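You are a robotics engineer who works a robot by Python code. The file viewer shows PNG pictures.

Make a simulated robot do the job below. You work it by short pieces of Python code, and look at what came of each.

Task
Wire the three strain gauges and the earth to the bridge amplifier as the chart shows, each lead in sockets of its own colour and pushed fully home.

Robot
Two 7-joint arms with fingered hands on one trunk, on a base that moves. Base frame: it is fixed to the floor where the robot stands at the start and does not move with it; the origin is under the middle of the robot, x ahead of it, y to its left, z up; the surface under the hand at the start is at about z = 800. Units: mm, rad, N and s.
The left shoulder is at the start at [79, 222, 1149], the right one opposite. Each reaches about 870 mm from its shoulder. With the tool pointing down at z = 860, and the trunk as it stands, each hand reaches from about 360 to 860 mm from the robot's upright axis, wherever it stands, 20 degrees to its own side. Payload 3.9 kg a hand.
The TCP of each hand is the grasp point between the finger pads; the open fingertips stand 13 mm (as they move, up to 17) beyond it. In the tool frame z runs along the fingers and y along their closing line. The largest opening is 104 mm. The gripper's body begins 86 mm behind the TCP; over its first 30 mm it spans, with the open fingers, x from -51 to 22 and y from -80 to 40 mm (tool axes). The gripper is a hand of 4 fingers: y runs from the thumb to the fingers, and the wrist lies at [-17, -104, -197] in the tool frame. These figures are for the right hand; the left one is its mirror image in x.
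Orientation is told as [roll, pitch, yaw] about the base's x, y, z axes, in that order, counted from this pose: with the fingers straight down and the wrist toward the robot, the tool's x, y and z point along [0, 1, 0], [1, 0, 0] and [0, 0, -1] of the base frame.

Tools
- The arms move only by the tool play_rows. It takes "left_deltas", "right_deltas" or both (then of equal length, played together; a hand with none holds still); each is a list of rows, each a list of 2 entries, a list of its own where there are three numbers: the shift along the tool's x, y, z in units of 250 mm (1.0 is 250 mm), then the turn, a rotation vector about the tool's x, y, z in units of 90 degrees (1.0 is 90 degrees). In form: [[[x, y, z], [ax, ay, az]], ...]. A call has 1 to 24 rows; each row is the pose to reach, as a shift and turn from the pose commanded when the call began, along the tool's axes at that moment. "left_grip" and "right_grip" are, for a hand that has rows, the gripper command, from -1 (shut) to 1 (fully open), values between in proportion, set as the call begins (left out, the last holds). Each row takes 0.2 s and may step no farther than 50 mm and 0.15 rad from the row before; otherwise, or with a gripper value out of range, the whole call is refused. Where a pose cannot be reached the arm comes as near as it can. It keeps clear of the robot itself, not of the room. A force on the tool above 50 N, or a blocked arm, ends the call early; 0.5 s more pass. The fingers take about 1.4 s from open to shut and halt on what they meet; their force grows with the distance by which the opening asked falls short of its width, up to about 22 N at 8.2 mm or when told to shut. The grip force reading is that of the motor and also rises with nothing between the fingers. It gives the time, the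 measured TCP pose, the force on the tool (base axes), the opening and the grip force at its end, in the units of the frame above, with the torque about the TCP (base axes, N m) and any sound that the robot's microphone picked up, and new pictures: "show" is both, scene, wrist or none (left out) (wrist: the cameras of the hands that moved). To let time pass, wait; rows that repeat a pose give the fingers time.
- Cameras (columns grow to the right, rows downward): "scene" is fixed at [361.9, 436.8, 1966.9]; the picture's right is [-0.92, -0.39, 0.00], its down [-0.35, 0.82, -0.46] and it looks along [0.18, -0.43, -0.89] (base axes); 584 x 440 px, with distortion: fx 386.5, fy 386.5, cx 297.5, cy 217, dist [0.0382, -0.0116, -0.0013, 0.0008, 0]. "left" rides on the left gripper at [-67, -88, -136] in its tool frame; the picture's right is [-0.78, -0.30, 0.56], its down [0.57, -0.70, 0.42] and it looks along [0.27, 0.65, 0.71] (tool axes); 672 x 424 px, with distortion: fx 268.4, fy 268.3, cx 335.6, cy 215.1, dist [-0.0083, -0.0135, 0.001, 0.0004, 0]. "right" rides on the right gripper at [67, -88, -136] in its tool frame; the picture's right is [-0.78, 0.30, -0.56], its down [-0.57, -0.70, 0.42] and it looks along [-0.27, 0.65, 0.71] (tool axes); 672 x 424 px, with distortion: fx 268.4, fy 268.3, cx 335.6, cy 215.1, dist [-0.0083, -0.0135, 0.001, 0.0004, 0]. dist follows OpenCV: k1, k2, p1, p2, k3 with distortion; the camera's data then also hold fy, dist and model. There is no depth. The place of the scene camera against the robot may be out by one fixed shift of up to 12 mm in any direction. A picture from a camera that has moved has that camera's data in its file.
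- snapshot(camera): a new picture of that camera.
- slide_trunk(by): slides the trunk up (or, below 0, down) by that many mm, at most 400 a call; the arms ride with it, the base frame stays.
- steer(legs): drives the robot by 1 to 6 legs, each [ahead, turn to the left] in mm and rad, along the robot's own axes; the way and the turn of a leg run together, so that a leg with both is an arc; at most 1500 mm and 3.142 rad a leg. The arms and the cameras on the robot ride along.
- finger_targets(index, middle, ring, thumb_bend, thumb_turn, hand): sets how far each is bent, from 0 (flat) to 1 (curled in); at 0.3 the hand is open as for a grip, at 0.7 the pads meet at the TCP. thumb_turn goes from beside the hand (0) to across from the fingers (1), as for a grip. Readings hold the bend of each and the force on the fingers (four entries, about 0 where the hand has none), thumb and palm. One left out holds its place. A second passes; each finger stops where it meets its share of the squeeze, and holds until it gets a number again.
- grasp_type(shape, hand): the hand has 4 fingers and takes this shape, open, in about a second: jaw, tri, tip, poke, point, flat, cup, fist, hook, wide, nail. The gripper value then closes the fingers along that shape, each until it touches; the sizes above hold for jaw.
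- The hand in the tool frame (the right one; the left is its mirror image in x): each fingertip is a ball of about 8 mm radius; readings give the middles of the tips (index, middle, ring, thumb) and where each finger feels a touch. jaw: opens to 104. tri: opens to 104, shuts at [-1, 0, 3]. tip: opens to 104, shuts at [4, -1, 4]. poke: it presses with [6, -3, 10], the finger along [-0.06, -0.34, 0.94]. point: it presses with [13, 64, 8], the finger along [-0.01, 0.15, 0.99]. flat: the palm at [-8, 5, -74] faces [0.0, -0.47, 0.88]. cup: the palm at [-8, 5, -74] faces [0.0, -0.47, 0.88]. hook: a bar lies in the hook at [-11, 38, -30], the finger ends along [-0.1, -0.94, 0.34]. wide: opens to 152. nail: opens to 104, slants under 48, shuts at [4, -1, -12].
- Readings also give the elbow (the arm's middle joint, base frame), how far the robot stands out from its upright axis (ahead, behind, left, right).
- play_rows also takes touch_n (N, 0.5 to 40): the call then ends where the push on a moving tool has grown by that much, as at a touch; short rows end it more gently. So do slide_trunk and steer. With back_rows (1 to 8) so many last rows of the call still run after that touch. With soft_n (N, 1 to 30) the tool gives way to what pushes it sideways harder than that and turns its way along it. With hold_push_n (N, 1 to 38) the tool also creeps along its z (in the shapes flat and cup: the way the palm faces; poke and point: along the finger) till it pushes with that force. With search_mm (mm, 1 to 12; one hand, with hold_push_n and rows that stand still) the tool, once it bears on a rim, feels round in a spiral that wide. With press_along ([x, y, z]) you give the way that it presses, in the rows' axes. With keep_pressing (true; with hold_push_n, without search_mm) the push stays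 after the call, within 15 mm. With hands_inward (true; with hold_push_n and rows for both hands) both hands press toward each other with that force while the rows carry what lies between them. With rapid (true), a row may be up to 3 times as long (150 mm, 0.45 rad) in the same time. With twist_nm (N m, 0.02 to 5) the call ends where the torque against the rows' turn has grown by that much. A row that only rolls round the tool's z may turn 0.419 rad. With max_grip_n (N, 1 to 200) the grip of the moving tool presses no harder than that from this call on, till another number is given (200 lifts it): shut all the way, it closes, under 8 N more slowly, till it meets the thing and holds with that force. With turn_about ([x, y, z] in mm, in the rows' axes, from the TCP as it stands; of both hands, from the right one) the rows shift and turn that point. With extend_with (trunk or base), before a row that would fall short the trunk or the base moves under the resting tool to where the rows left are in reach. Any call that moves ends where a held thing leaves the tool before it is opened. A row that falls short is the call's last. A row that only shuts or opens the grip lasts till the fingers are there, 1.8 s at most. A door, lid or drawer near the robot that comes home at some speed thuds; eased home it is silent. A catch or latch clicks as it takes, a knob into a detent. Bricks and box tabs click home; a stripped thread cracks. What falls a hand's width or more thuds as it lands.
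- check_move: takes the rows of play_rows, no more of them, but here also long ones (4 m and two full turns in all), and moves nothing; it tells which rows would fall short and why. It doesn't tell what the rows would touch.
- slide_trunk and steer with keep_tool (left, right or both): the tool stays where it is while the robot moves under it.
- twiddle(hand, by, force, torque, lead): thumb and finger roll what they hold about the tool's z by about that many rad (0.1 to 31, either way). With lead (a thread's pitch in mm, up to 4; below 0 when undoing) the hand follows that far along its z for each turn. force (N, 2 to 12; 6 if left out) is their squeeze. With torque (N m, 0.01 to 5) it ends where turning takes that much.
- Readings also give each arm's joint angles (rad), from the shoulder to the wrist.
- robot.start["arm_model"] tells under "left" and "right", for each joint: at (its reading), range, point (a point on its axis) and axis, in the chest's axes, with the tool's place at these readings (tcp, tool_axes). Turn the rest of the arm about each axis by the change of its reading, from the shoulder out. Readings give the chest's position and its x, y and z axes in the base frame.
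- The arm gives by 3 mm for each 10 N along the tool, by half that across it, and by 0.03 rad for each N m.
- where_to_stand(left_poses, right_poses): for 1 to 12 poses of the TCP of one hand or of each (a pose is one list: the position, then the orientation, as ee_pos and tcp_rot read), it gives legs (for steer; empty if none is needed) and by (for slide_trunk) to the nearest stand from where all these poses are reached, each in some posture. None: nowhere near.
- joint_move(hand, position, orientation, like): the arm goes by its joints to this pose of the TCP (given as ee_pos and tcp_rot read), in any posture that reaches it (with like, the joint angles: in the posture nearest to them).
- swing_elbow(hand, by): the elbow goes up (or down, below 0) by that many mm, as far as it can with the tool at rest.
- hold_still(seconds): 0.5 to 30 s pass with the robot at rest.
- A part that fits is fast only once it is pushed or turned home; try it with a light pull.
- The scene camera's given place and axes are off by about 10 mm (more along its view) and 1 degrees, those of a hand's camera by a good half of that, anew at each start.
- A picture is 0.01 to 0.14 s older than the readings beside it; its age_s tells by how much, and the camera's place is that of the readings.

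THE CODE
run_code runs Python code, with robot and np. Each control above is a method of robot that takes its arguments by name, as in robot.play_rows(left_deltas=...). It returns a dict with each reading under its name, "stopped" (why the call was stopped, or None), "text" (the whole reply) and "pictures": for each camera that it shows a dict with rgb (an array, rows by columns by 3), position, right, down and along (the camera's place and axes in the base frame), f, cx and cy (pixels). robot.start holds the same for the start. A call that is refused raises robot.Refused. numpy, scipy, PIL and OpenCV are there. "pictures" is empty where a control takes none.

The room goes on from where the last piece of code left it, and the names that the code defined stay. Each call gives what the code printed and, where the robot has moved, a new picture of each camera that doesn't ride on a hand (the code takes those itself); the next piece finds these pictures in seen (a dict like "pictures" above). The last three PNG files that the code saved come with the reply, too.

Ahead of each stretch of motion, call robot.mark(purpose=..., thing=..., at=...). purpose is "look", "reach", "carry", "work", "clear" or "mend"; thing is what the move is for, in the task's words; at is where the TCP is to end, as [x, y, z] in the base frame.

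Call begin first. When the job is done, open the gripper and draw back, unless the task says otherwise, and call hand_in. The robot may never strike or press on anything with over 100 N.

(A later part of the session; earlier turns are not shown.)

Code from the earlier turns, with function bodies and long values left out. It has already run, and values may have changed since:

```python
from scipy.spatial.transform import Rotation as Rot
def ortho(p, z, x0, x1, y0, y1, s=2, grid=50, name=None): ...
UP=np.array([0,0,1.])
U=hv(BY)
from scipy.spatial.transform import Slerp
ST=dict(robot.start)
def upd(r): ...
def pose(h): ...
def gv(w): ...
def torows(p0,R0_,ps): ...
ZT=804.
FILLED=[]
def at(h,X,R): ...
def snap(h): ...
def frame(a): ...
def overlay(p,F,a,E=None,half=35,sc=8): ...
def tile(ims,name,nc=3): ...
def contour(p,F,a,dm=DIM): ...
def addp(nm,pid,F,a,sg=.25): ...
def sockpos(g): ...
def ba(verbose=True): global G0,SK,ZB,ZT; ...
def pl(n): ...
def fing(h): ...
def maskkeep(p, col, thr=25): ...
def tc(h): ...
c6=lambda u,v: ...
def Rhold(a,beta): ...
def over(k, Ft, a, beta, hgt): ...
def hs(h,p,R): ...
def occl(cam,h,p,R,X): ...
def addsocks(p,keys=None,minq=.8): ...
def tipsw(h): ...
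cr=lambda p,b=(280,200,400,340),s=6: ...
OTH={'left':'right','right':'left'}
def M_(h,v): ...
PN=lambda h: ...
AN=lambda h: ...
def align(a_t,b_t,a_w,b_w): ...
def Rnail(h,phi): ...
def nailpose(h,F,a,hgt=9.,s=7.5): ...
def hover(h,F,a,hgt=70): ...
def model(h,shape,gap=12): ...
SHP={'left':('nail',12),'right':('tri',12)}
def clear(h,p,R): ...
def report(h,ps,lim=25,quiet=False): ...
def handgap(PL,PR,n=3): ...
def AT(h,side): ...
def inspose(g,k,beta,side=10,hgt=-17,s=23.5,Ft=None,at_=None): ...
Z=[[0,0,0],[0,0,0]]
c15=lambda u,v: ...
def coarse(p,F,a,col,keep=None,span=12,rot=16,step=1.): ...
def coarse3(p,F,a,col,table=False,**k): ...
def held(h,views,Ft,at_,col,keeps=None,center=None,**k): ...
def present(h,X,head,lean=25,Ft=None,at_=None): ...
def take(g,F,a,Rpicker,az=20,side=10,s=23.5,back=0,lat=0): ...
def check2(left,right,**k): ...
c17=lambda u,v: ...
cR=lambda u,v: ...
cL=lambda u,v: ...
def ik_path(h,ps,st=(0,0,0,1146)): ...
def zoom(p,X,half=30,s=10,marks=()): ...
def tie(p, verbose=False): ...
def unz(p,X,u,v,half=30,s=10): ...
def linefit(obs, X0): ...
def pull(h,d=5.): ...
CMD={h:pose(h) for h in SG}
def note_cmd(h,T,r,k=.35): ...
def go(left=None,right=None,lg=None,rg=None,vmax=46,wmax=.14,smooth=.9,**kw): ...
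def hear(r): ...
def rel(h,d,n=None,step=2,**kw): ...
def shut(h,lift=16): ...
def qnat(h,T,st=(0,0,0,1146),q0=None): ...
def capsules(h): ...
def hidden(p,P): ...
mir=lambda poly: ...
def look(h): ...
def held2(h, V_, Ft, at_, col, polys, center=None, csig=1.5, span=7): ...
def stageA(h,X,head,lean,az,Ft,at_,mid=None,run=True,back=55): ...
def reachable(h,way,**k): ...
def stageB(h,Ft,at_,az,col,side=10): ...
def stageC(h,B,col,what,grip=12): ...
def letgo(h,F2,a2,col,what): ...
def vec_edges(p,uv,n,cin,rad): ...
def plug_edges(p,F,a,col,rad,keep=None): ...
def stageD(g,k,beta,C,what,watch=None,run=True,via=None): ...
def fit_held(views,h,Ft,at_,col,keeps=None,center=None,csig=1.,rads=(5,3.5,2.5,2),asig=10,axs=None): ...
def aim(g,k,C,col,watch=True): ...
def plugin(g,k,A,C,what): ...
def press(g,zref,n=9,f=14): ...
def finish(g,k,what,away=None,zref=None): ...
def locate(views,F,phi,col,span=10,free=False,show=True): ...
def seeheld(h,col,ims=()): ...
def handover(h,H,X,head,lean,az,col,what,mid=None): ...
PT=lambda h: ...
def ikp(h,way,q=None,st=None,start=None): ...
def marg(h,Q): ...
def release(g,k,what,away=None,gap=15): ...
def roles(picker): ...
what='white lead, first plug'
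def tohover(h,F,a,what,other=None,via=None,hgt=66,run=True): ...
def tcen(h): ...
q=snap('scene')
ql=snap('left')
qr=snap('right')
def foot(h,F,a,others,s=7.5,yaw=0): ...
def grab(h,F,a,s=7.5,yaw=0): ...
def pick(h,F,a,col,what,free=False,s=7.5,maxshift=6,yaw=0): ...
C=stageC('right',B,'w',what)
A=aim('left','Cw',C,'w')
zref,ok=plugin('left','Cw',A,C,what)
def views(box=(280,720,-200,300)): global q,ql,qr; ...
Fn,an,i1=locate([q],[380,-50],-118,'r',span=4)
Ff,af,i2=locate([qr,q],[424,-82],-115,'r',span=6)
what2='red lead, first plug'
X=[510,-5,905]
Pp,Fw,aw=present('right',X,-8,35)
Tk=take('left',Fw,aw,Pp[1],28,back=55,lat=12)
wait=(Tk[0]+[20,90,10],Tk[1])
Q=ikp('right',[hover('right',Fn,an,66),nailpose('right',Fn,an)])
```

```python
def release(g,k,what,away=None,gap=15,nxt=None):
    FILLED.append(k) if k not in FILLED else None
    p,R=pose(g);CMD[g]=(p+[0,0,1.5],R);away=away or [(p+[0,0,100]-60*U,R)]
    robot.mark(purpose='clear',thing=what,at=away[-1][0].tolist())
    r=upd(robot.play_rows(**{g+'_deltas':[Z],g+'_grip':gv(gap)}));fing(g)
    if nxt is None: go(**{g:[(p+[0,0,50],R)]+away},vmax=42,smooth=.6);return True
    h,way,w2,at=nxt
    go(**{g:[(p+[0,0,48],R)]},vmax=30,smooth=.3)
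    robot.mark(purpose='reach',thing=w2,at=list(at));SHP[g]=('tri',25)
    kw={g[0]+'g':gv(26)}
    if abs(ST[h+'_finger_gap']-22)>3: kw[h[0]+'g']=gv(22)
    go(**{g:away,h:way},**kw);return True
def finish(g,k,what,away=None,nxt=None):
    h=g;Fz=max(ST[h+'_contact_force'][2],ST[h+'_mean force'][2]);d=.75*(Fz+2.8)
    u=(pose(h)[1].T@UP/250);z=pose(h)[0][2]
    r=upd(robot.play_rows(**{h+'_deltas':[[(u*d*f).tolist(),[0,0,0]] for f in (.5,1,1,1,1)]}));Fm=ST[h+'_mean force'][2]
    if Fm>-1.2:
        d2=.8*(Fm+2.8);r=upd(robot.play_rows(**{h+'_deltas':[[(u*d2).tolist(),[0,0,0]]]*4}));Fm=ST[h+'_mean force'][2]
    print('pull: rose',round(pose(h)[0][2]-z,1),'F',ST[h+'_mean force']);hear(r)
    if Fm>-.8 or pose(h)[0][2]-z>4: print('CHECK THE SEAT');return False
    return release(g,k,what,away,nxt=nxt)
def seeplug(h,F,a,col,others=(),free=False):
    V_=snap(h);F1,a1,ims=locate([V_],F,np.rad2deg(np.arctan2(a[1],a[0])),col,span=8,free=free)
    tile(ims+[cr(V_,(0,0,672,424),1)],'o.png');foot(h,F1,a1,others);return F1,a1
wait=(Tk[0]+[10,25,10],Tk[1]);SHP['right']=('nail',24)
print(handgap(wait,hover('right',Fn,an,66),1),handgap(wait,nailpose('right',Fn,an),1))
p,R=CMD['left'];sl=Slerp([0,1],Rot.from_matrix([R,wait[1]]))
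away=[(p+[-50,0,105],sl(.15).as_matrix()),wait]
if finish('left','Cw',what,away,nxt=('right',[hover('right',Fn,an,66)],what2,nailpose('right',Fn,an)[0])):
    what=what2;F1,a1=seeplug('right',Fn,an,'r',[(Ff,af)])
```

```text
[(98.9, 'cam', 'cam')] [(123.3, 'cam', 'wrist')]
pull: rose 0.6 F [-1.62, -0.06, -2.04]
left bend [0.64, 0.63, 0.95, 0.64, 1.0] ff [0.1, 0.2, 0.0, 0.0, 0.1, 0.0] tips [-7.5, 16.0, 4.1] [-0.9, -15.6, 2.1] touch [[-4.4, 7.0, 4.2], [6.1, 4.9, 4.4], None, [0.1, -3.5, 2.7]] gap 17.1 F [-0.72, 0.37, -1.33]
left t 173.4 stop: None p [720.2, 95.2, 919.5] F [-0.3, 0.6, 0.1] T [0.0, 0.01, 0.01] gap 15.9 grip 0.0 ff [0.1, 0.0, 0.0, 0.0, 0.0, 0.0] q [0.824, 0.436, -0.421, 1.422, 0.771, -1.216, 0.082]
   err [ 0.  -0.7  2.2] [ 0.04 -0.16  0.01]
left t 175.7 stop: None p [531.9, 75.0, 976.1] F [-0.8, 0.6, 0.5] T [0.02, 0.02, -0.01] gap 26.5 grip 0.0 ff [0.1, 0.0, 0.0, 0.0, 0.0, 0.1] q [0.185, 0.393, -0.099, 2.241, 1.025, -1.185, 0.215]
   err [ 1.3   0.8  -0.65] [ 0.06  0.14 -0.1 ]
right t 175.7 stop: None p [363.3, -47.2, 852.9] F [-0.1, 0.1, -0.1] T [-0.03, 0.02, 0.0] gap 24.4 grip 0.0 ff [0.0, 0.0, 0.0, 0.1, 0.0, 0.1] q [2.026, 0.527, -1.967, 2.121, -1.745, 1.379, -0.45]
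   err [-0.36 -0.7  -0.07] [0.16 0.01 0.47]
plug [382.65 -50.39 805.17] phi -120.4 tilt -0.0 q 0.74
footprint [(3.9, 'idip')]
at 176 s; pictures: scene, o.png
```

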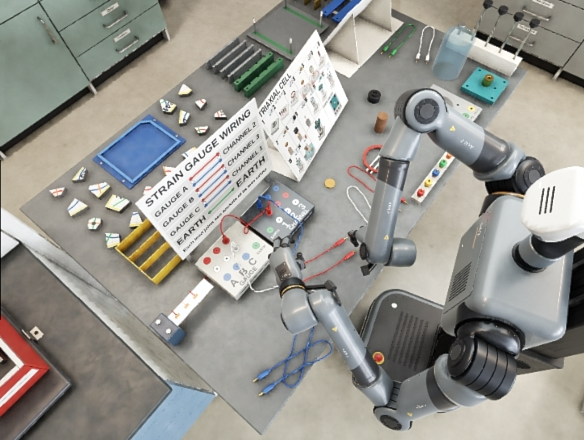

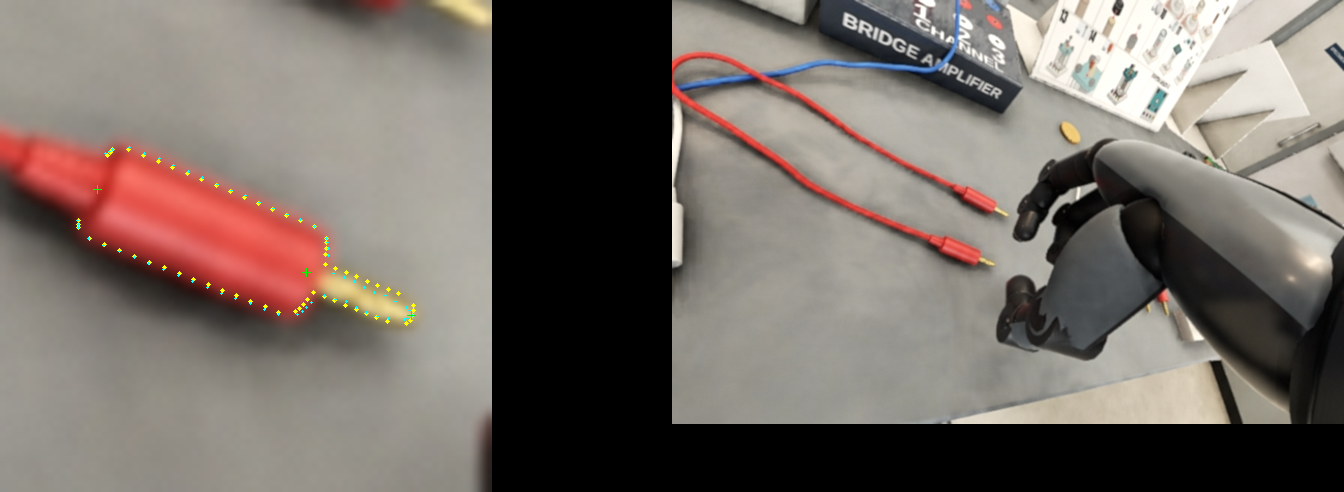

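```python
def deep(h):
    t=[x for x in ST[h+'_touch'] if x is not None];z=np.mean([x[2] for x in t]);print('touch z',round(z,1));return z<-7
def midway(h,H,X,head,lean,f=.25,up=45,rf=.4):
    Pp,Fw,aw=present(h,X,head,lean,*H);p,R=CMD[h];sl=Slerp([0,1],Rot.from_matrix([R,Pp[1]]))
    return [(p*(1-f)+Pp[0]*f+[0,0,up],sl(rf).as_matrix())]
H=pick('right',F1,a1,'r',what)
if H and deep('right'): H2=handover('right',H,X,-8,35,28,'r',what,mid=midway('right',H,X,-8,35))
```

```text
plug [382.62 -50.4  805.17] phi -120.5 tilt -0.0 q 0.75
right t 176.6 stop: None p [385.3, -47.7, 806.8] F [-0.7, -0.2, -0.1] T [-0.04, -0.01, -0.02] gap 24.4 grip 0.1 ff [0.0, 0.0, 0.0, 0.0, 0.0, 0.0] q [1.934, 0.457, -2.037, 2.011, -1.841, 1.325, -0.452]
   err [ 1.47  0.22 -0.17] [ 0.17 -0.07 -0.03]
right t 178.3 stop: stopped in row 6 (right hand): the force on the tool changed by as much as was asked; the commanded pose now lies on the row's line, as far along as the tool got p [383.4, -47.5, 796.2] F [0.2, 0.1, 1.1] T [0.0, 0.01, 0.0] gap 24.4 grip 0.0 ff [0.2, 0.0, 0.0, 0.1, 0.0, 0.0] q [1.911, 0.433, -2.046, 1.995, -1.861, 1.321, -0.433]
  !! ["stopped in row 6 (right hand): the force on the tool changed by as much as was asked; the commanded pose now lies on the row's line, as far along as the tool got"]
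right bend [0.72, 0.93, 0.95, 0.5, 1.0] ff [0.2, 0.0, 0.0, 0.1, 0.0, 0.0] tips [9.3, 18.8, -11.7] [0.1, -21.0, -12.8] touch [[6.3, 2.3, -11.0], None, None, [2.4, -8.1, -11.8]] gap 24.4 F [-0.09, 0.25, -0.17]
(array([403.61, -53.04, 807.93]), array([367.7 , -33.57, 809.02])) aim [386.42 -43.94 805.17]
tips above table 9.3
right t 179.8 stop: None p [384.0, -47.1, 794.3] F [0.8, -0.8, 3.4] T [0.03, -0.02, -0.03] gap 8.9 grip 5.0 ff [4.8, 0.0, 0.0, 0.1, 5.1, 0.0] q [1.908, 0.429, -2.047, 1.991, -1.862, 1.321, -0.431]
right bend [0.75, 0.96, 0.99, 0.5, 1.0] ff [4.8, 0.0, 0.0, 0.1, 5.1, 0.0] tips [8.3, 9.5, -12.8] [0.6, -14.0, -13.2] touch [[7.3, 5.2, -10.6], None, None, [2.9, -9.1, -11.8]] gap 8.9 F [0.04, -0.01, 2.21]
right t 180.6 stop: None p [382.8, -48.3, 809.8] F [-0.3, -0.5, -0.1] T [-0.02, -0.01, 0.01] gap 6.4 grip 4.3 ff [4.1, 0.1, 0.0, 0.0, 4.1, 0.0] q [1.937, 0.463, -2.032, 2.019, -1.838, 1.33, -0.45]
right bend [0.75, 0.99, 1.0, 0.5, 1.0] ff [4.1, 0.1, 0.0, 0.0, 4.1, 0.0] tips [8.5, 7.8, -12.1] [0.9, -15.2, -12.8] touch [[6.0, 2.9, -9.9], None, None, [2.0, -8.2, -11.9]] gap 6.4 F [0.04, -0.01, 2.21]
held F [-2.56 -1.7  -9.55] a [-0.97  0.23 -0.08] tip [-19.06   2.17 -10.86] theta -4.5 side 13.1 grip s 6.7
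touch z -10.9
left 10 rows {}
right 10 rows {}
hands (50.5, 'tn1', 'tip_') 9
['every row is in reach']
left t 183.1 stop: None p [522.4, 49.5, 965.9] F [0.0, -0.1, 0.0] T [0.0, -0.02, 0.0] gap 26.5 grip 0.2 ff [0.0, 0.0, 0.0, 0.0, 0.1, 0.1] q [0.152, 0.36, -0.188, 2.272, 0.908, -1.15, 0.267]
   err [ 1.97  0.23 -0.82] [-0.02  0.18  0.14]
right t 183.1 stop: None p [514.7, 3.3, 901.3] F [0.5, 0.0, -0.8] T [0.01, 0.02, 0.0] gap 5.9 grip 4.9 ff [4.0, 0.0, 0.0, 0.1, 4.0, 0.0] q [1.541, 1.161, -1.765, 2.162, -2.871, 0.545, -0.197]
   err [ 1.19 -0.59 -0.65] [-0.02  0.03  0.13]
right bend [0.75, 0.99, 1.0, 0.5, 1.0] ff [4.0, 0.0, 0.0, 0.1, 4.0, 0.0] tips [8.5, 7.8, -12.1] [0.9, -15.2, -12.8] touch [[5.8, 2.8, -10.9], None, None, [1.5, -7.9, -12.0]] gap 5.9 F [0.04, -0.01, 2.21]
held F [-2.93 -0.68 -8.18] a [-0.96  0.27 -0.09] tip [-19.25   3.83  -9.71] theta -5.4 side 15.4 grip s None
plug axis [-0.04 -0.58 -0.81]
at 183 s; pictures: scene, o.png, p.png
```

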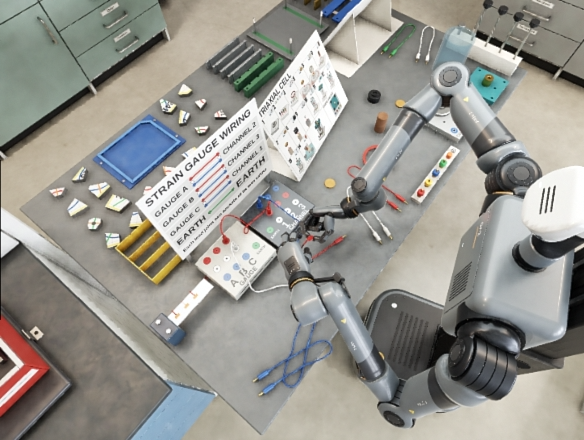

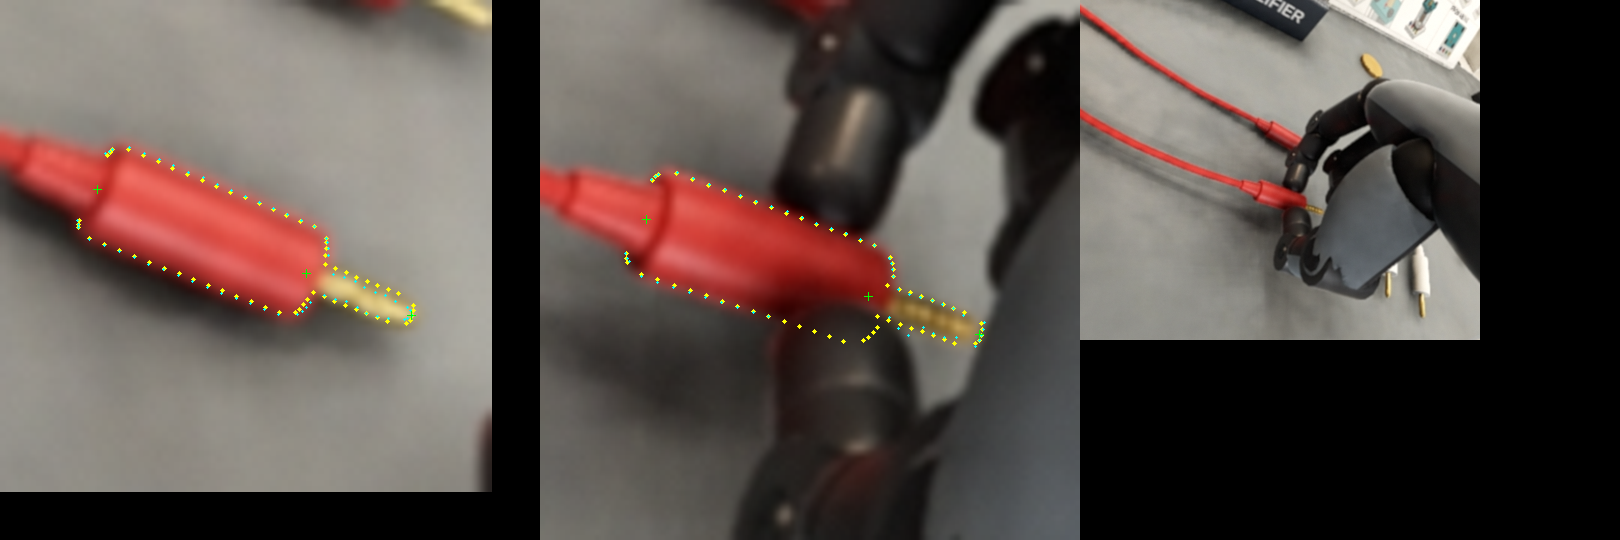

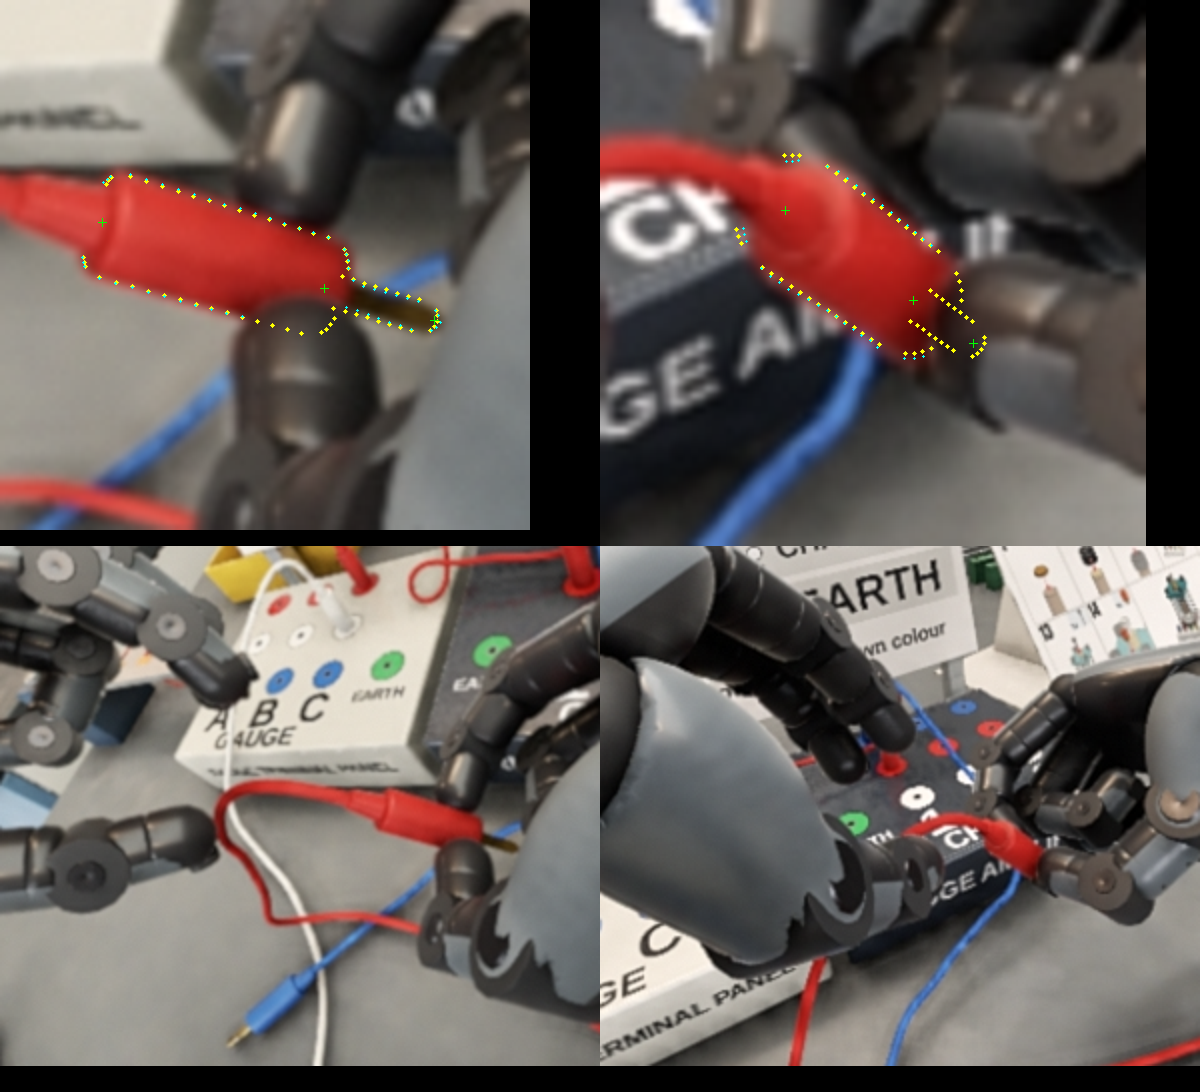

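```python
def takeover(h,H2,az,col,what):
    robot.mark(purpose='reach',thing=what,at=(pose(h)[0]+[0,0,25]).tolist())
    B=stageB(h,*H2,az,col)
    if B is None or np.linalg.norm(B[4])>4.5 or ST['stopped']: print('STOP at B');return B,None
    import shutil;shutil.copy('o.png','p.png')
    return B,stageC(h,B,col,what)
B,C=takeover('right',H2,28,'r',what)
if C: stageD('left','3r',-15,C,what,run=False)
```

```text
gap [(4.0, 'tn1', 'tip_'), (4.2, 'mn', 'itip')]
left t 184.4 stop: None p [510.5, 11.7, 925.9] F [-0.4, 0.1, -0.3] T [-0.02, -0.01, -0.02] gap 26.5 grip 0.0 ff [0.0, 0.0, 0.0, 0.0, 0.0, 0.0] q [0.056, 0.29, -0.333, 2.251, 0.747, -1.005, 0.236]
   err [-0.1   1.07  0.26] [-0.16  0.09 -0.15]
right bend [0.75, 0.99, 1.0, 0.5, 1.0] ff [3.8, 0.0, 0.0, 0.0, 4.1, 0.0] tips [8.5, 7.8, -12.1] [0.9, -15.2, -12.8] touch [[6.3, 2.9, -10.8], None, None, [2.0, -7.5, -11.2]] gap 5.9 F [0.04, -0.01, 2.21]
held F [-2.79 -1.14 -7.99] a [-0.96  0.27 -0.03] tip [-19.16   3.4   -8.47] theta -1.7 side 15.5 grip s None
in placer [ 1.16 -2.82 28.08] [ 0.06 -0.2   0.98] off [-2.24  0.55  1.09]
left bend [0.67, 0.7, 1.0, 0.68, 1.0] ff [4.9, 3.3, 0.1, 0.1, 8.5, 0.1] tips [-8.3, 9.6, 5.7] [-0.6, -11.3, 3.3] touch [[-3.4, 6.4, 4.0], [6.5, 4.4, 4.0], None, [0.1, -5.2, 4.5]] gap 2.1 F [-0.04, 0.07, 0.4]
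right bend [0.75, 0.99, 1.0, 0.5, 1.0] ff [4.8, 0.0, 0.1, 0.1, 4.2, 0.0] tips [8.5, 7.8, -12.1] [0.9, -15.2, -12.8] touch [[5.6, 3.2, -11.2], None, None, [0.7, -7.7, -11.3]] gap 6.8 F [0.12, -0.3, -0.63]
left bend [0.68, 0.7, 1.0, 0.69, 1.0] ff [7.3, 5.3, 0.0, 0.1, 11.8, 0.1] tips [-7.6, 9.0, 4.5] [0.9, -11.0, 2.7] touch [[-3.3, 5.3, 4.2], [5.7, 4.1, 4.7], None, [0.8, -4.8, 4.1]] gap 1.3 F [-0.04, 0.07, 0.4]
held F [ 4.07 -3.67 29.75] a [ 0.09 -0.14  0.99] tip [ 5.54 -6.13 46.5 ] theta 85.0 side -8.3 grip s 26.3
left 8 rows {}
right 8 rows {}
hands (9.7, 'tn1', 'idip') 1
['every row is in reach']
left 1 rows {'boxes': (13.9, 'tn2', 0)}
watcher sees socket at [464.11 135.3 ] dist 320 heading -13 elev 41
at 190 s; pictures: scene, p.png, o.png
```

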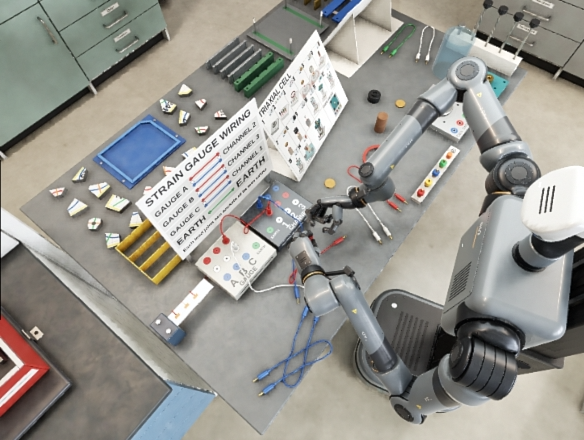

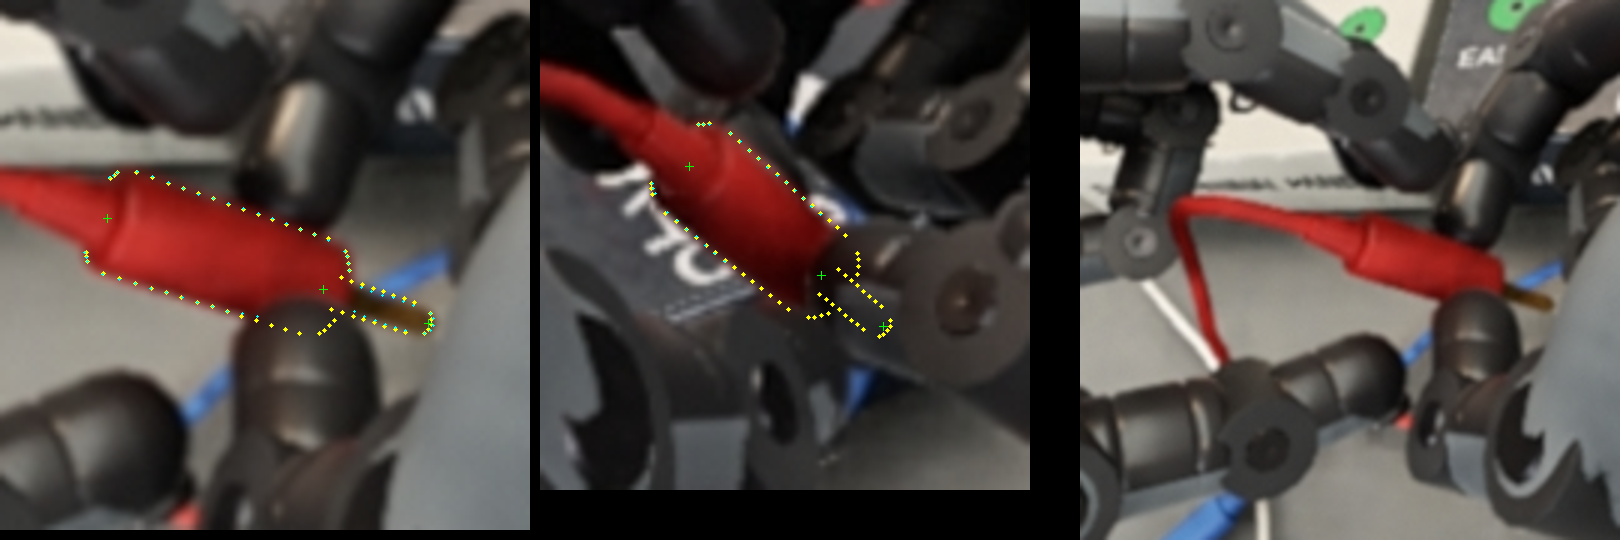

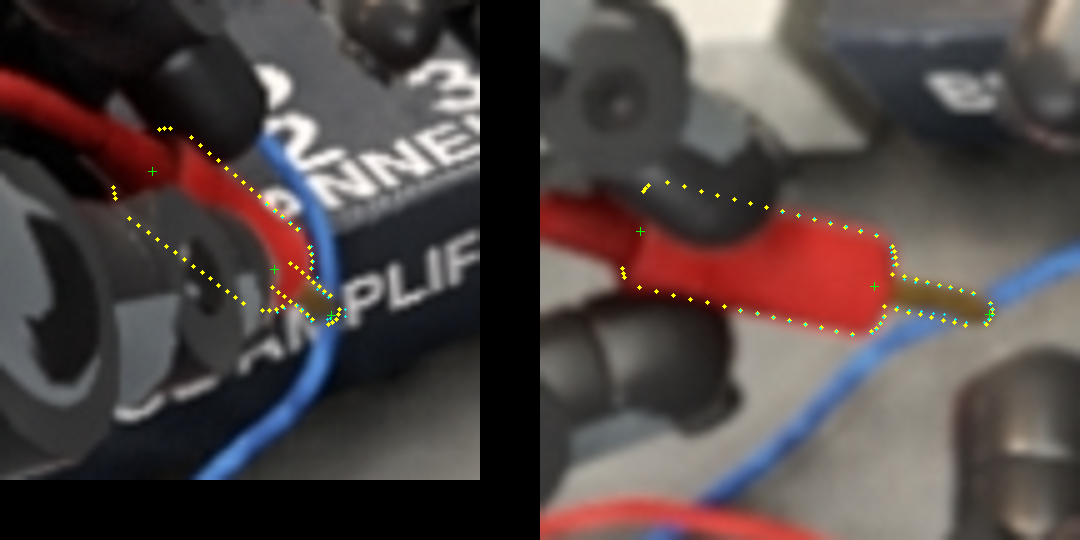

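```python
def between(h,T,f,d=(0,0,0),rf=None):
    p,R=CMD[h];sl=Slerp([0,1],Rot.from_matrix([R,T[1]]));return (p*(1-f)+T[0]*f+np.array(d,float),sl(f if rf is None else rf).as_matrix())
Hh=hover('right',Ff,af,66)
for f,d in ((.5,(0,-40,15)),(.75,(10,-30,20))):
    Wt=between('right',Hh,f,d);print(Wt[0]);stageD('left','3r',-15,C,what,watch=[Wt],run=False)
```

```text
[454.58 -93.52 897.6 ]
left 8 rows {}
right 8 rows {}
hands (22.5, 'itip', 'itip') 0
['every row is in reach']
left 1 rows {'boxes': (13.9, 'tn2', 0)}
watcher sees socket at [339.85 118.49] dist 346 heading -17 elev 39
[440.25 -95.96 887.79]
left 8 rows {}
right 8 rows {}
hands (23.5, 'itip', 'itip') 0
['every row is in reach']
left 1 rows {'boxes': (13.9, 'tn2', 0)}
watcher sees socket at [311.65  95.18] dist 344 heading -25 elev 35
at 190 s; pictures: scene
```

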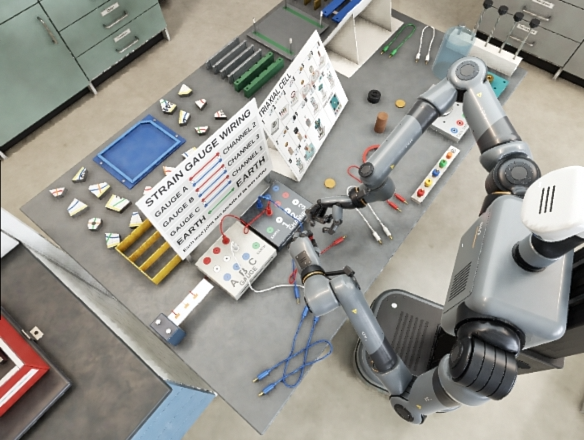

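```python
Wt=between('right',Hh,.55,(0,-90,10))
stageD('left','3r',-15,C,what,watch=[Wt])
A=aim('left','3r',C,'r')
```

```text
left 8 rows {}
right 8 rows {}
hands (26.3, 'itip', 'itip') 0
['every row is in reach']
left 1 rows {'boxes': (13.9, 'tn2', 0)}
watcher sees socket at [290.58 111.77] dist 335 heading -8 elev 38
left t 191.7 stop: None p [653.6, -141.8, 899.1] F [-0.1, 0.0, 0.5] T [0.0, 0.03, -0.03] gap 1.2 grip 12.1 ff [7.8, 5.1, 0.0, 0.0, 11.3, 0.1] q [0.998, 0.227, -0.908, 1.386, 0.548, -1.058, 0.674]
   err [-0.52  0.09 -1.12] [-0.17 -0.04  0.3 ]
right t 191.7 stop: None p [448.1, -147.6, 889.7] F [-0.6, -0.3, -0.3] T [-0.01, -0.02, 0.03] gap 24.4 grip 0.1 ff [0.1, 0.1, 0.0, 0.1, 0.0, 0.0] q [1.744, 1.501, -1.913, 2.368, -2.236, 0.92, -0.901]
   err [-1.62 -1.59  0.06] [-0.15  0.38  0.13]
left bend [0.68, 0.7, 1.0, 0.69, 1.0] ff [7.8, 5.1, 0.0, 0.0, 11.3, 0.1] tips [-7.6, 9.0, 4.5] [0.9, -11.0, 2.7] touch [[-3.8, 6.3, 3.8], [6.2, 4.1, 4.3], None, [0.4, -5.2, 3.9]] gap 1.2 F [-0.04, 0.07, 0.4]
sockets used [3, 11]
held F [ 2.52 -1.85 29.38] a [ 0.1  -0.1   0.99] tip [ 4.24 -3.51 46.21] theta 84.1 side -5.6 grip s 23.8
tip - socket [ 1.02 -2.41  9.16] axis [ 0.05 -0.01 -1.  ]
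at 192 s; pictures: scene, o.png
```

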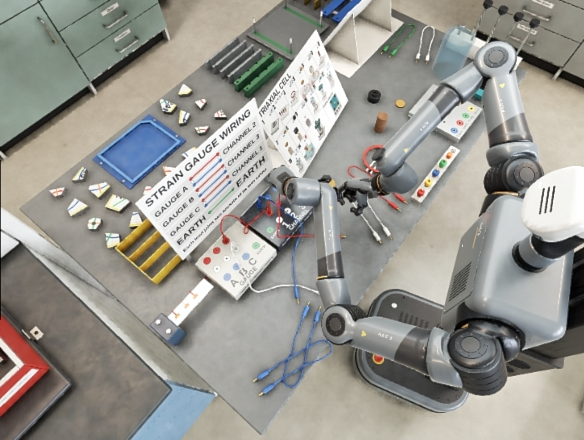

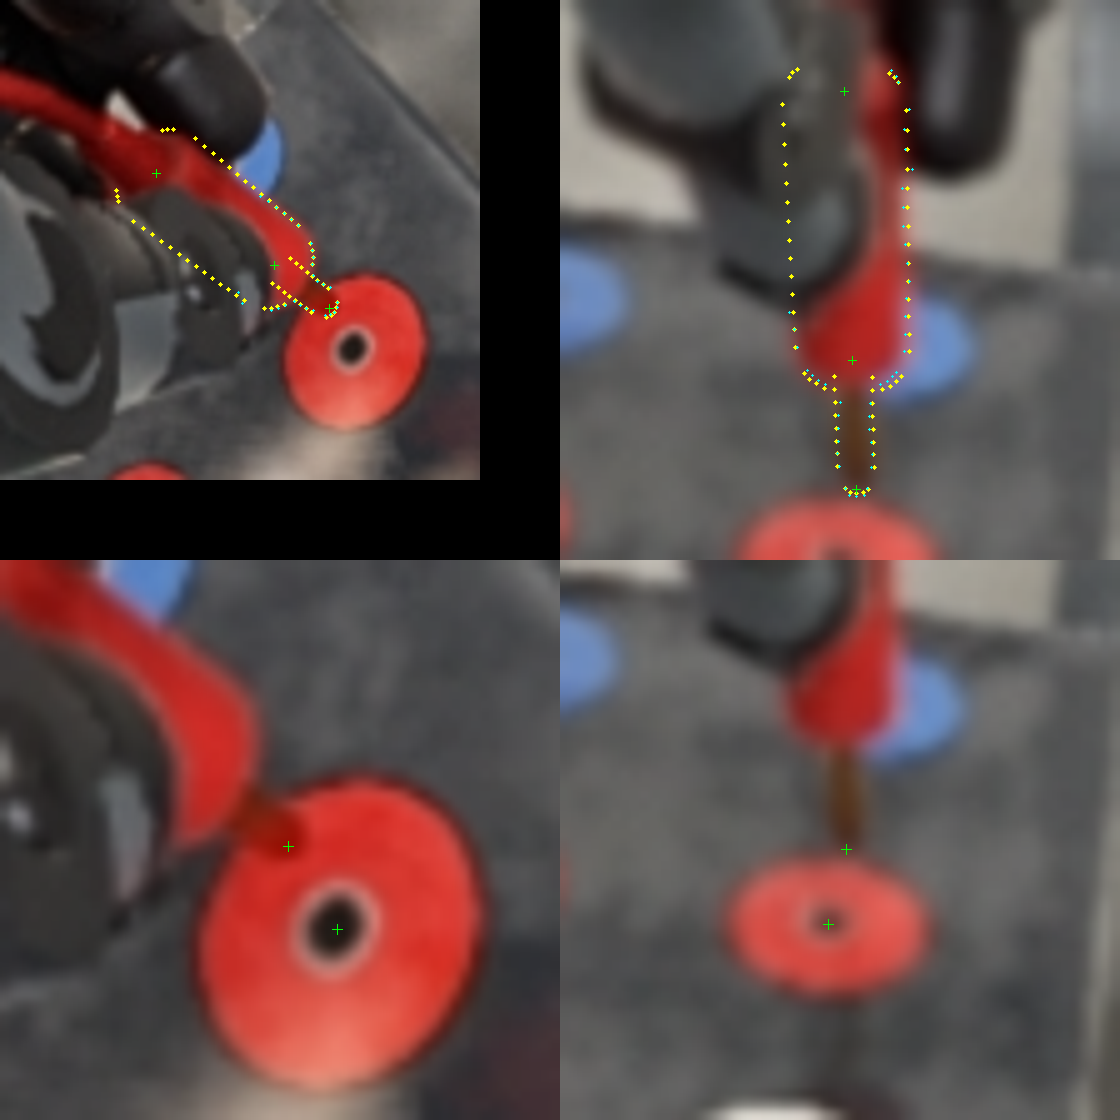

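```python
zref,ok=plugin('left','3r',A,C,what);print(ok);views()
```

```text
left t 192.6 stop: None p [654.8, -140.4, 893.7] F [0.2, -0.2, 0.5] T [-0.02, -0.01, 0.01] gap 1.2 grip 11.9 ff [8.0, 5.2, 0.0, 0.1, 11.3, 0.0] q [1.014, 0.215, -0.902, 1.349, 0.592, -1.07, 0.649]
   err [ 0.09 -0.41  0.44] [-0.23  0.02  0.06]
left t 193.8 stop: None p [656.6, -140.9, 884.7] F [0.2, 1.7, 1.5] T [0.02, -0.02, -0.01] gap 1.3 grip 11.4 ff [8.2, 6.4, 0.0, 0.0, 11.9, 0.0] q [1.005, 0.209, -0.909, 1.332, 0.583, -1.052, 0.648]
depth 5.3
left t 195.8 stop: None p [657.2, -140.0, 871.2] F [0.3, 2.4, 10.3] T [0.03, 0.0, -0.01] gap 1.1 grip 12.4 ff [8.8, 8.1, 0.1, 0.0, 13.6, 0.1] q [0.99, 0.201, -0.923, 1.314, 0.562, -1.026, 0.648]
  !! ['heard: snap']
depth 18.8
left bend [0.69, 0.71, 1.0, 0.69, 1.0] ff [8.8, 8.1, 0.1, 0.0, 13.6, 0.1] tips [-7.6, 9.0, 4.5] [0.9, -11.0, 2.7] touch [[-3.8, 7.2, 3.2], [5.7, 3.6, 6.9], None, [-0.6, -4.6, 4.1]] gap 1.1 F [-0.1, 0.93, 6.87]
True
at 196 s; pictures: scene, p.png, o.png
```

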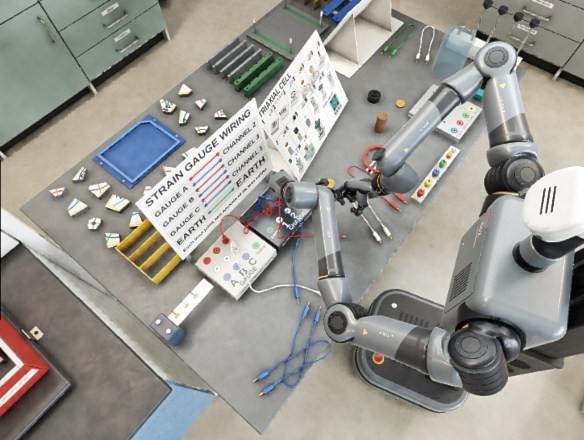

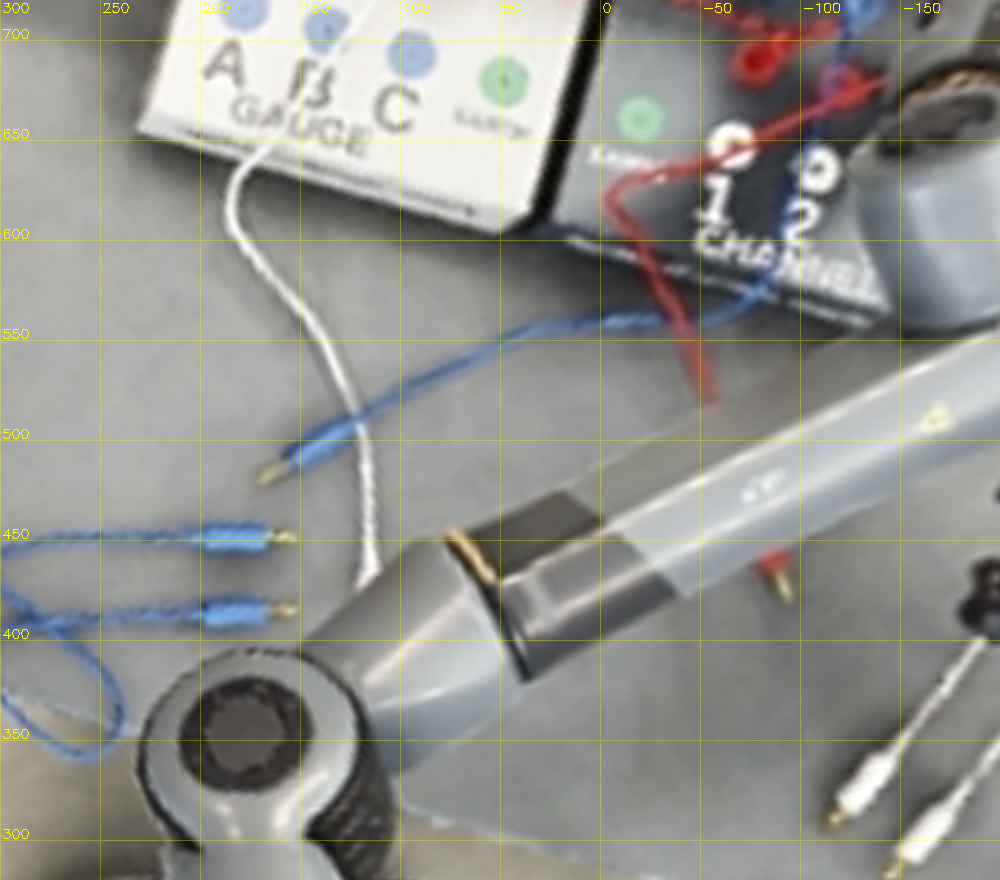

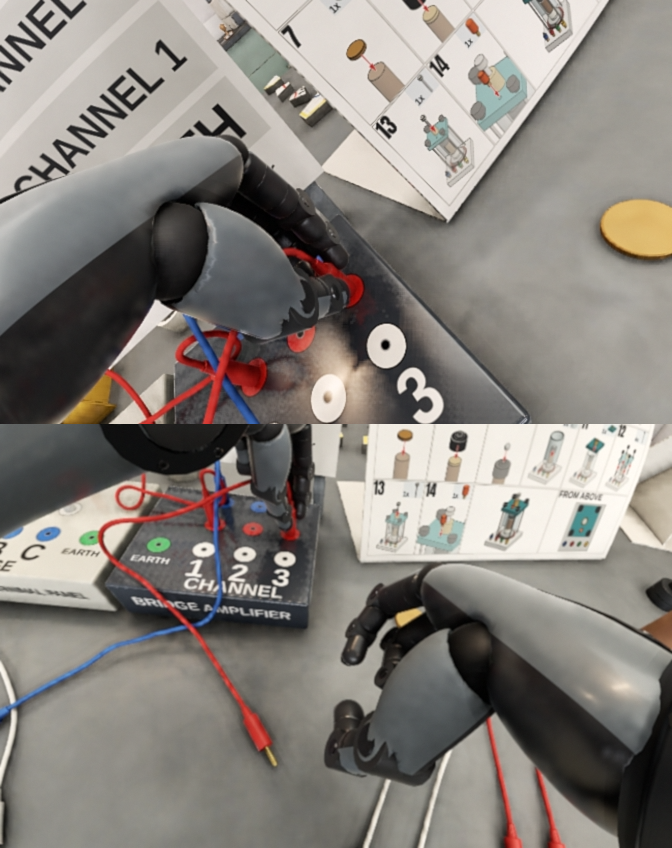

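```python
Ff,af,i2=locate([qr],[433,-88],-157,'r',span=10)
tile(i2,'p.png')
def nextpick(g,k,what,F,a,what2,X,head,lean,az,off=(10,25,10),lift=None,run=True,via=None):
    h=OTH[g];Pp,Fw,aw=present(h,X,head,lean);Tk=take(g,Fw,aw,Pp[1],az,back=55,lat=12);wait=(Tk[0]+np.array(off,float),Tk[1])
    sv=dict(SHP);SHP[h]=('nail',24);SHP[g]=('tri',25)
    p,R=CMD[g];sl=Slerp([0,1],Rot.from_matrix([R,wait[1]]));d=wait[0]-p;d[2]=0;d=d/np.linalg.norm(d)*45
    away=[(p+d+[0,0,105] if lift is None else p+np.array(lift,float),sl(.15).as_matrix()),wait];way=(via or [])+[hover(h,F,a,66)]
    W={g:[(p+[0,0,48],R)]+away,h:[CMD[h]]+way};check2(W['left'],W['right']);T=nailpose(h,F,a);report(h,[T])
    gp=handgap(*((T,wait) if h=='left' else (wait,T)),1);print('other hand at pick',gp)
    Q=ikp(h,way+[T]);print('picker',marg(h,Q),Q[-1]);SHP.update(sv)
    if not run: return
    SHP[h]=('nail',24);return finish(g,k,what,away,nxt=(h,way,what2,T[0]))
X=[520,10,905];what2='red lead, second plug'
nextpick('left','3r',what,Ff,af,what2,X,-3,37,28,off=(15,100,10),run=False)
```

```text
plug [436.74 -86.4  805.17] phi -158.2 tilt -0.0 q 0.84
left 11 rows {}
right 11 rows {}
hands (67.0, 'cam', 'cam') 4
['every row is in reach']
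right 1 rows {'table': (1.0, 'itip', 0)}
other hand at pick [(131.9, 'tn1', 'cam')]
picker m0.16(j4) |q6|min 1.02 e0 [ 1.58  0.59 -1.82  1.69 -1.76  1.64 -0.33  0.  ]
at 196 s; pictures: scene, p.png
```

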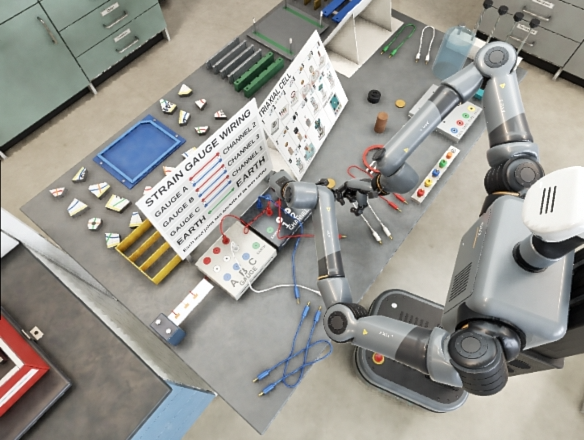

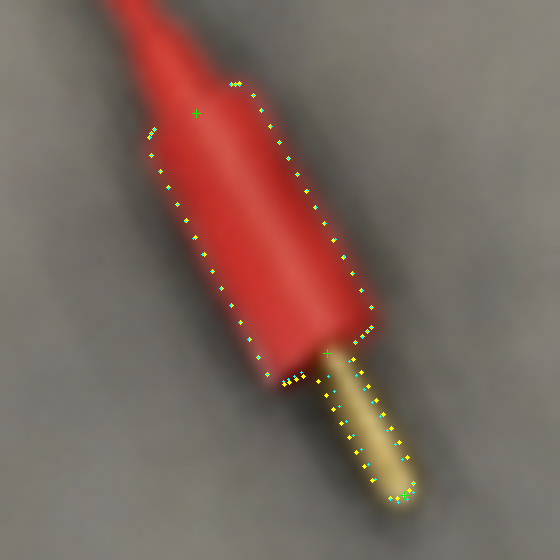

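```python
if nextpick('left','3r',what,Ff,af,what2,X,-3,37,28,off=(15,70,10),lift=(-25,25,118)):
    what=what2;F1,a1=seeplug('right',Ff,af,'r')
```

```text
left 10 rows {}
right 10 rows {}
hands (63.1, 'cam', 'cam') 4
['every row is in reach']
right 1 rows {'table': (1.0, 'itip', 0)}
other hand at pick [(103.3, 'tn1', 'cam')]
picker m0.16(j4) |q6|min 1.02 e0 [ 1.58  0.59 -1.82  1.69 -1.76  1.64 -0.33  0.  ]
pull: rose 2.1 F [-1.08, 0.35, -4.02]
left bend [0.64, 0.65, 0.95, 0.64, 1.0] ff [0.0, 0.0, 0.1, 0.1, 0.0, 0.0] tips [-7.7, 15.1, 3.9] [0.2, -16.8, 3.3] touch [[-4.6, 5.4, 3.8], [6.5, 4.6, 4.9], None, [-0.1, -5.1, 3.7]] gap 16.2 F [-0.44, 0.35, -0.91]
left t 199.7 stop: None p [657.1, -141.5, 923.0] F [-0.4, -0.6, 0.5] T [0.01, 0.0, -0.01] gap 16.2 grip 0.1 ff [0.0, 0.1, 0.0, 0.1, 0.0, 0.0] q [1.052, 0.215, -0.866, 1.365, 0.616, -1.133, 0.637]
   err [ 1.3 -1.9  1.7] [-0.06 -0.1   0.  ]
left t 202.0 stop: None p [541.1, 136.5, 971.9] F [0.2, 0.3, -0.1] T [-0.01, 0.02, -0.01] gap 26.2 grip 0.1 ff [0.0, 0.1, 0.0, 0.0, 0.0, 0.0] q [0.098, 0.775, -0.082, 2.232, 1.251, -0.869, 0.284]
   err [ 0.16 -0.54 -2.89] [-0.07 -0.09 -0.13]
right t 202.0 stop: None p [423.4, -73.5, 853.0] F [-0.1, 0.3, -0.7] T [-0.01, -0.01, 0.0] gap 24.5 grip 0.0 ff [0.0, 0.0, 0.0, 0.1, 0.1, 0.0] q [1.667, 0.644, -1.745, 1.787, -1.67, 1.731, -0.307]
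   err [0.55 0.55 0.03] [-0.08  0.1  -0.24]
plug [436.88 -86.48 805.17] phi -158.0 tilt -0.0 q 0.89
footprint []
at 202 s; pictures: scene, o.png
```

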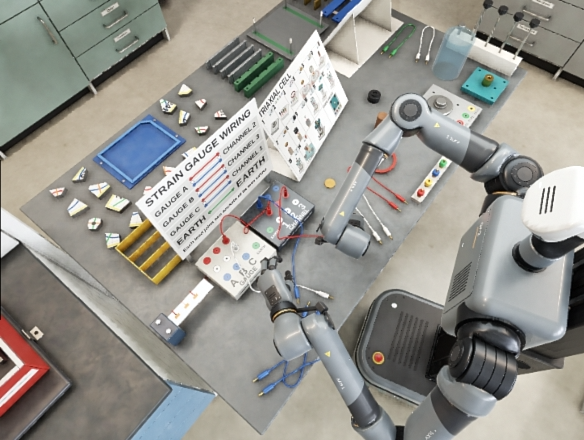

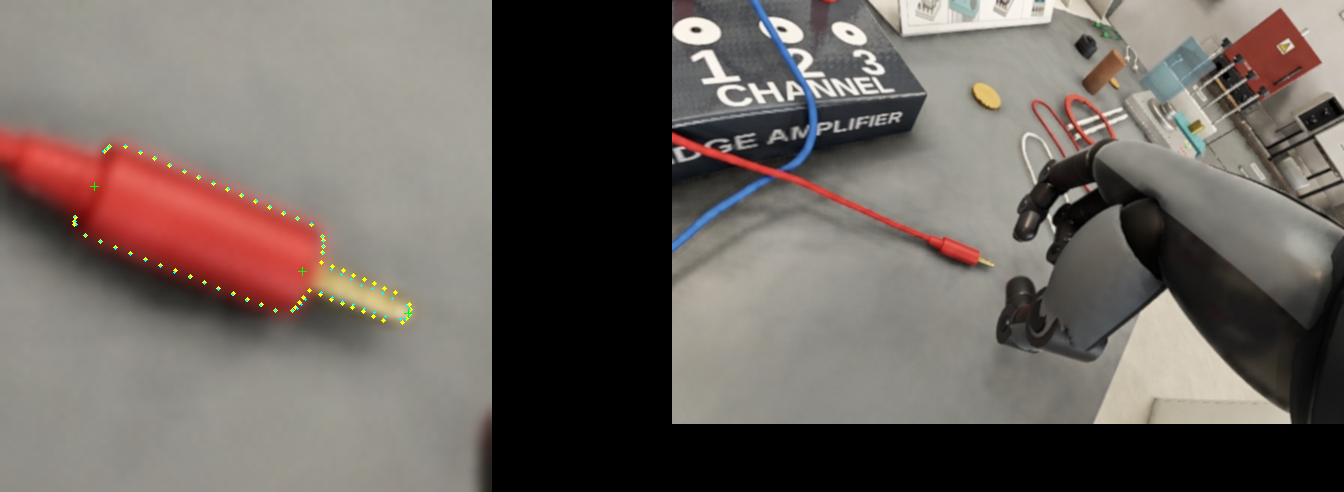

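```python
X=[510,10,905]
H=pick('right',F1,a1,'r',what)
if H and deep('right'): H2=handover('right',H,X,-3,37,28,'r',what,mid=midway('right',H,X,-3,37))
```

```text
plug [436.87 -86.51 805.17] phi -157.9 tilt -0.0 q 0.9
right t 202.8 stop: None p [439.0, -84.3, 806.4] F [-0.2, 0.1, -0.2] T [-0.02, -0.01, -0.03] gap 24.5 grip 0.1 ff [0.1, 0.0, 0.0, 0.0, 0.0, 0.0] q [1.597, 0.609, -1.803, 1.705, -1.749, 1.658, -0.344]
   err [-0.34  0.98 -0.57] [0.   0.29 0.12]
right t 204.6 stop: stopped in row 6 (right hand): the force on the tool changed by as much as was asked; the commanded pose now lies on the row's line, as far along as the tool got p [439.8, -85.1, 797.0] F [-0.6, 0.0, 0.5] T [0.03, 0.02, -0.01] gap 24.3 grip 0.1 ff [0.0, 0.0, 0.0, 0.0, 0.6, 0.0] q [1.58, 0.597, -1.813, 1.689, -1.766, 1.642, -0.34]
  !! ["stopped in row 6 (right hand): the force on the tool changed by as much as was asked; the commanded pose now lies on the row's line, as far along as the tool got"]
right bend [0.72, 0.93, 0.95, 0.5, 1.0] ff [0.0, 0.0, 0.0, 0.0, 0.6, 0.0] tips [9.3, 18.9, -12.1] [-0.3, -20.8, -13.4] touch [None, None, None, [6.3, -16.4, -4.8]] gap 24.3 F [-0.03, 0.28, 0.05]
(array([ 452.58, -101.84,  809.1 ]), array([435.48, -64.75, 810.4 ])) aim [443.82 -83.69 805.17]
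tips above table 10.6
right t 206.4 stop: None p [439.3, -84.7, 795.4] F [-0.2, -0.5, 3.5] T [0.02, -0.05, 0.03] gap 8.9 grip 5.3 ff [4.6, 0.0, 0.0, 0.1, 5.4, 0.1] q [1.578, 0.593, -1.813, 1.684, -1.766, 1.642, -0.34]
right bend [0.75, 0.99, 1.0, 0.5, 1.0] ff [4.6, 0.0, 0.0, 0.1, 5.4, 0.1] tips [7.2, 9.8, -13.0] [0.1, -15.9, -14.3] touch [[7.1, 4.3, -9.5], None, None, [3.0, -8.5, -10.0]] gap 8.9 F [0.1, 0.26, 2.12]
right t 207.3 stop: None p [437.8, -84.5, 809.2] F [-0.5, 0.2, -0.2] T [-0.05, 0.02, 0.0] gap 6.4 grip 4.8 ff [4.0, 0.1, 0.0, 0.0, 4.2, 0.1] q [1.599, 0.613, -1.799, 1.709, -1.747, 1.66, -0.342]
right bend [0.75, 0.99, 1.0, 0.5, 1.0] ff [4.0, 0.1, 0.0, 0.0, 4.2, 0.1] tips [8.3, 7.7, -11.8] [0.6, -15.3, -12.5] touch [[6.1, 3.5, -10.3], None, None, [2.4, -7.9, -12.1]] gap 6.4 F [0.1, 0.26, 2.12]
held F [-1.81 -1.71 -9.17] a [-0.97  0.25 -0.07] tip [-18.23   2.53 -10.39] theta -4.2 side 14.5 grip s 5.9
touch z -11.2
left 13 rows {}
right 13 rows {'table': (22.3, 'itip', 0)}
hands (50.7, 'tn1', 'tip_') 12
['every row is in reach']
left t 210.3 stop: None p [516.4, 66.3, 963.8] F [0.4, 0.3, -0.9] T [0.01, 0.01, -0.03] gap 26.2 grip 0.1 ff [0.1, 0.1, 0.0, 0.0, 0.1, 0.1] q [0.099, 0.668, -0.278, 2.335, 0.899, -0.862, 0.503]
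   err [ 0.63 -0.79 -0.96] [ 0.03 -0.05  0.17]
right t 210.3 stop: None p [514.7, 18.0, 900.7] F [0.3, -0.8, -1.0] T [-0.02, -0.03, 0.04] gap 6.2 grip 5.0 ff [4.0, 0.1, 0.0, 0.1, 4.2, 0.0] q [1.461, 1.148, -1.656, 2.086, -2.63, 0.468, -0.513]
   err [ 2.15 -0.3  -0.44] [0.14 0.11 0.08]
right bend [0.75, 0.99, 1.0, 0.5, 1.0] ff [4.0, 0.1, 0.0, 0.1, 4.2, 0.0] tips [8.3, 7.7, -11.8] [0.6, -15.3, -12.5] touch [[7.1, 2.8, -11.3], None, None, [2.1, -8.8, -12.0]] gap 6.2 F [0.1, 0.26, 2.12]
held F [-3.37 -2.91 -8.47] a [-0.95  0.3  -0.03] tip [-19.6    2.15  -8.93] theta -1.6 side 17.3 grip s None
plug axis [ 0.02 -0.56 -0.83]
at 211 s; pictures: scene, o.png, p.png
```

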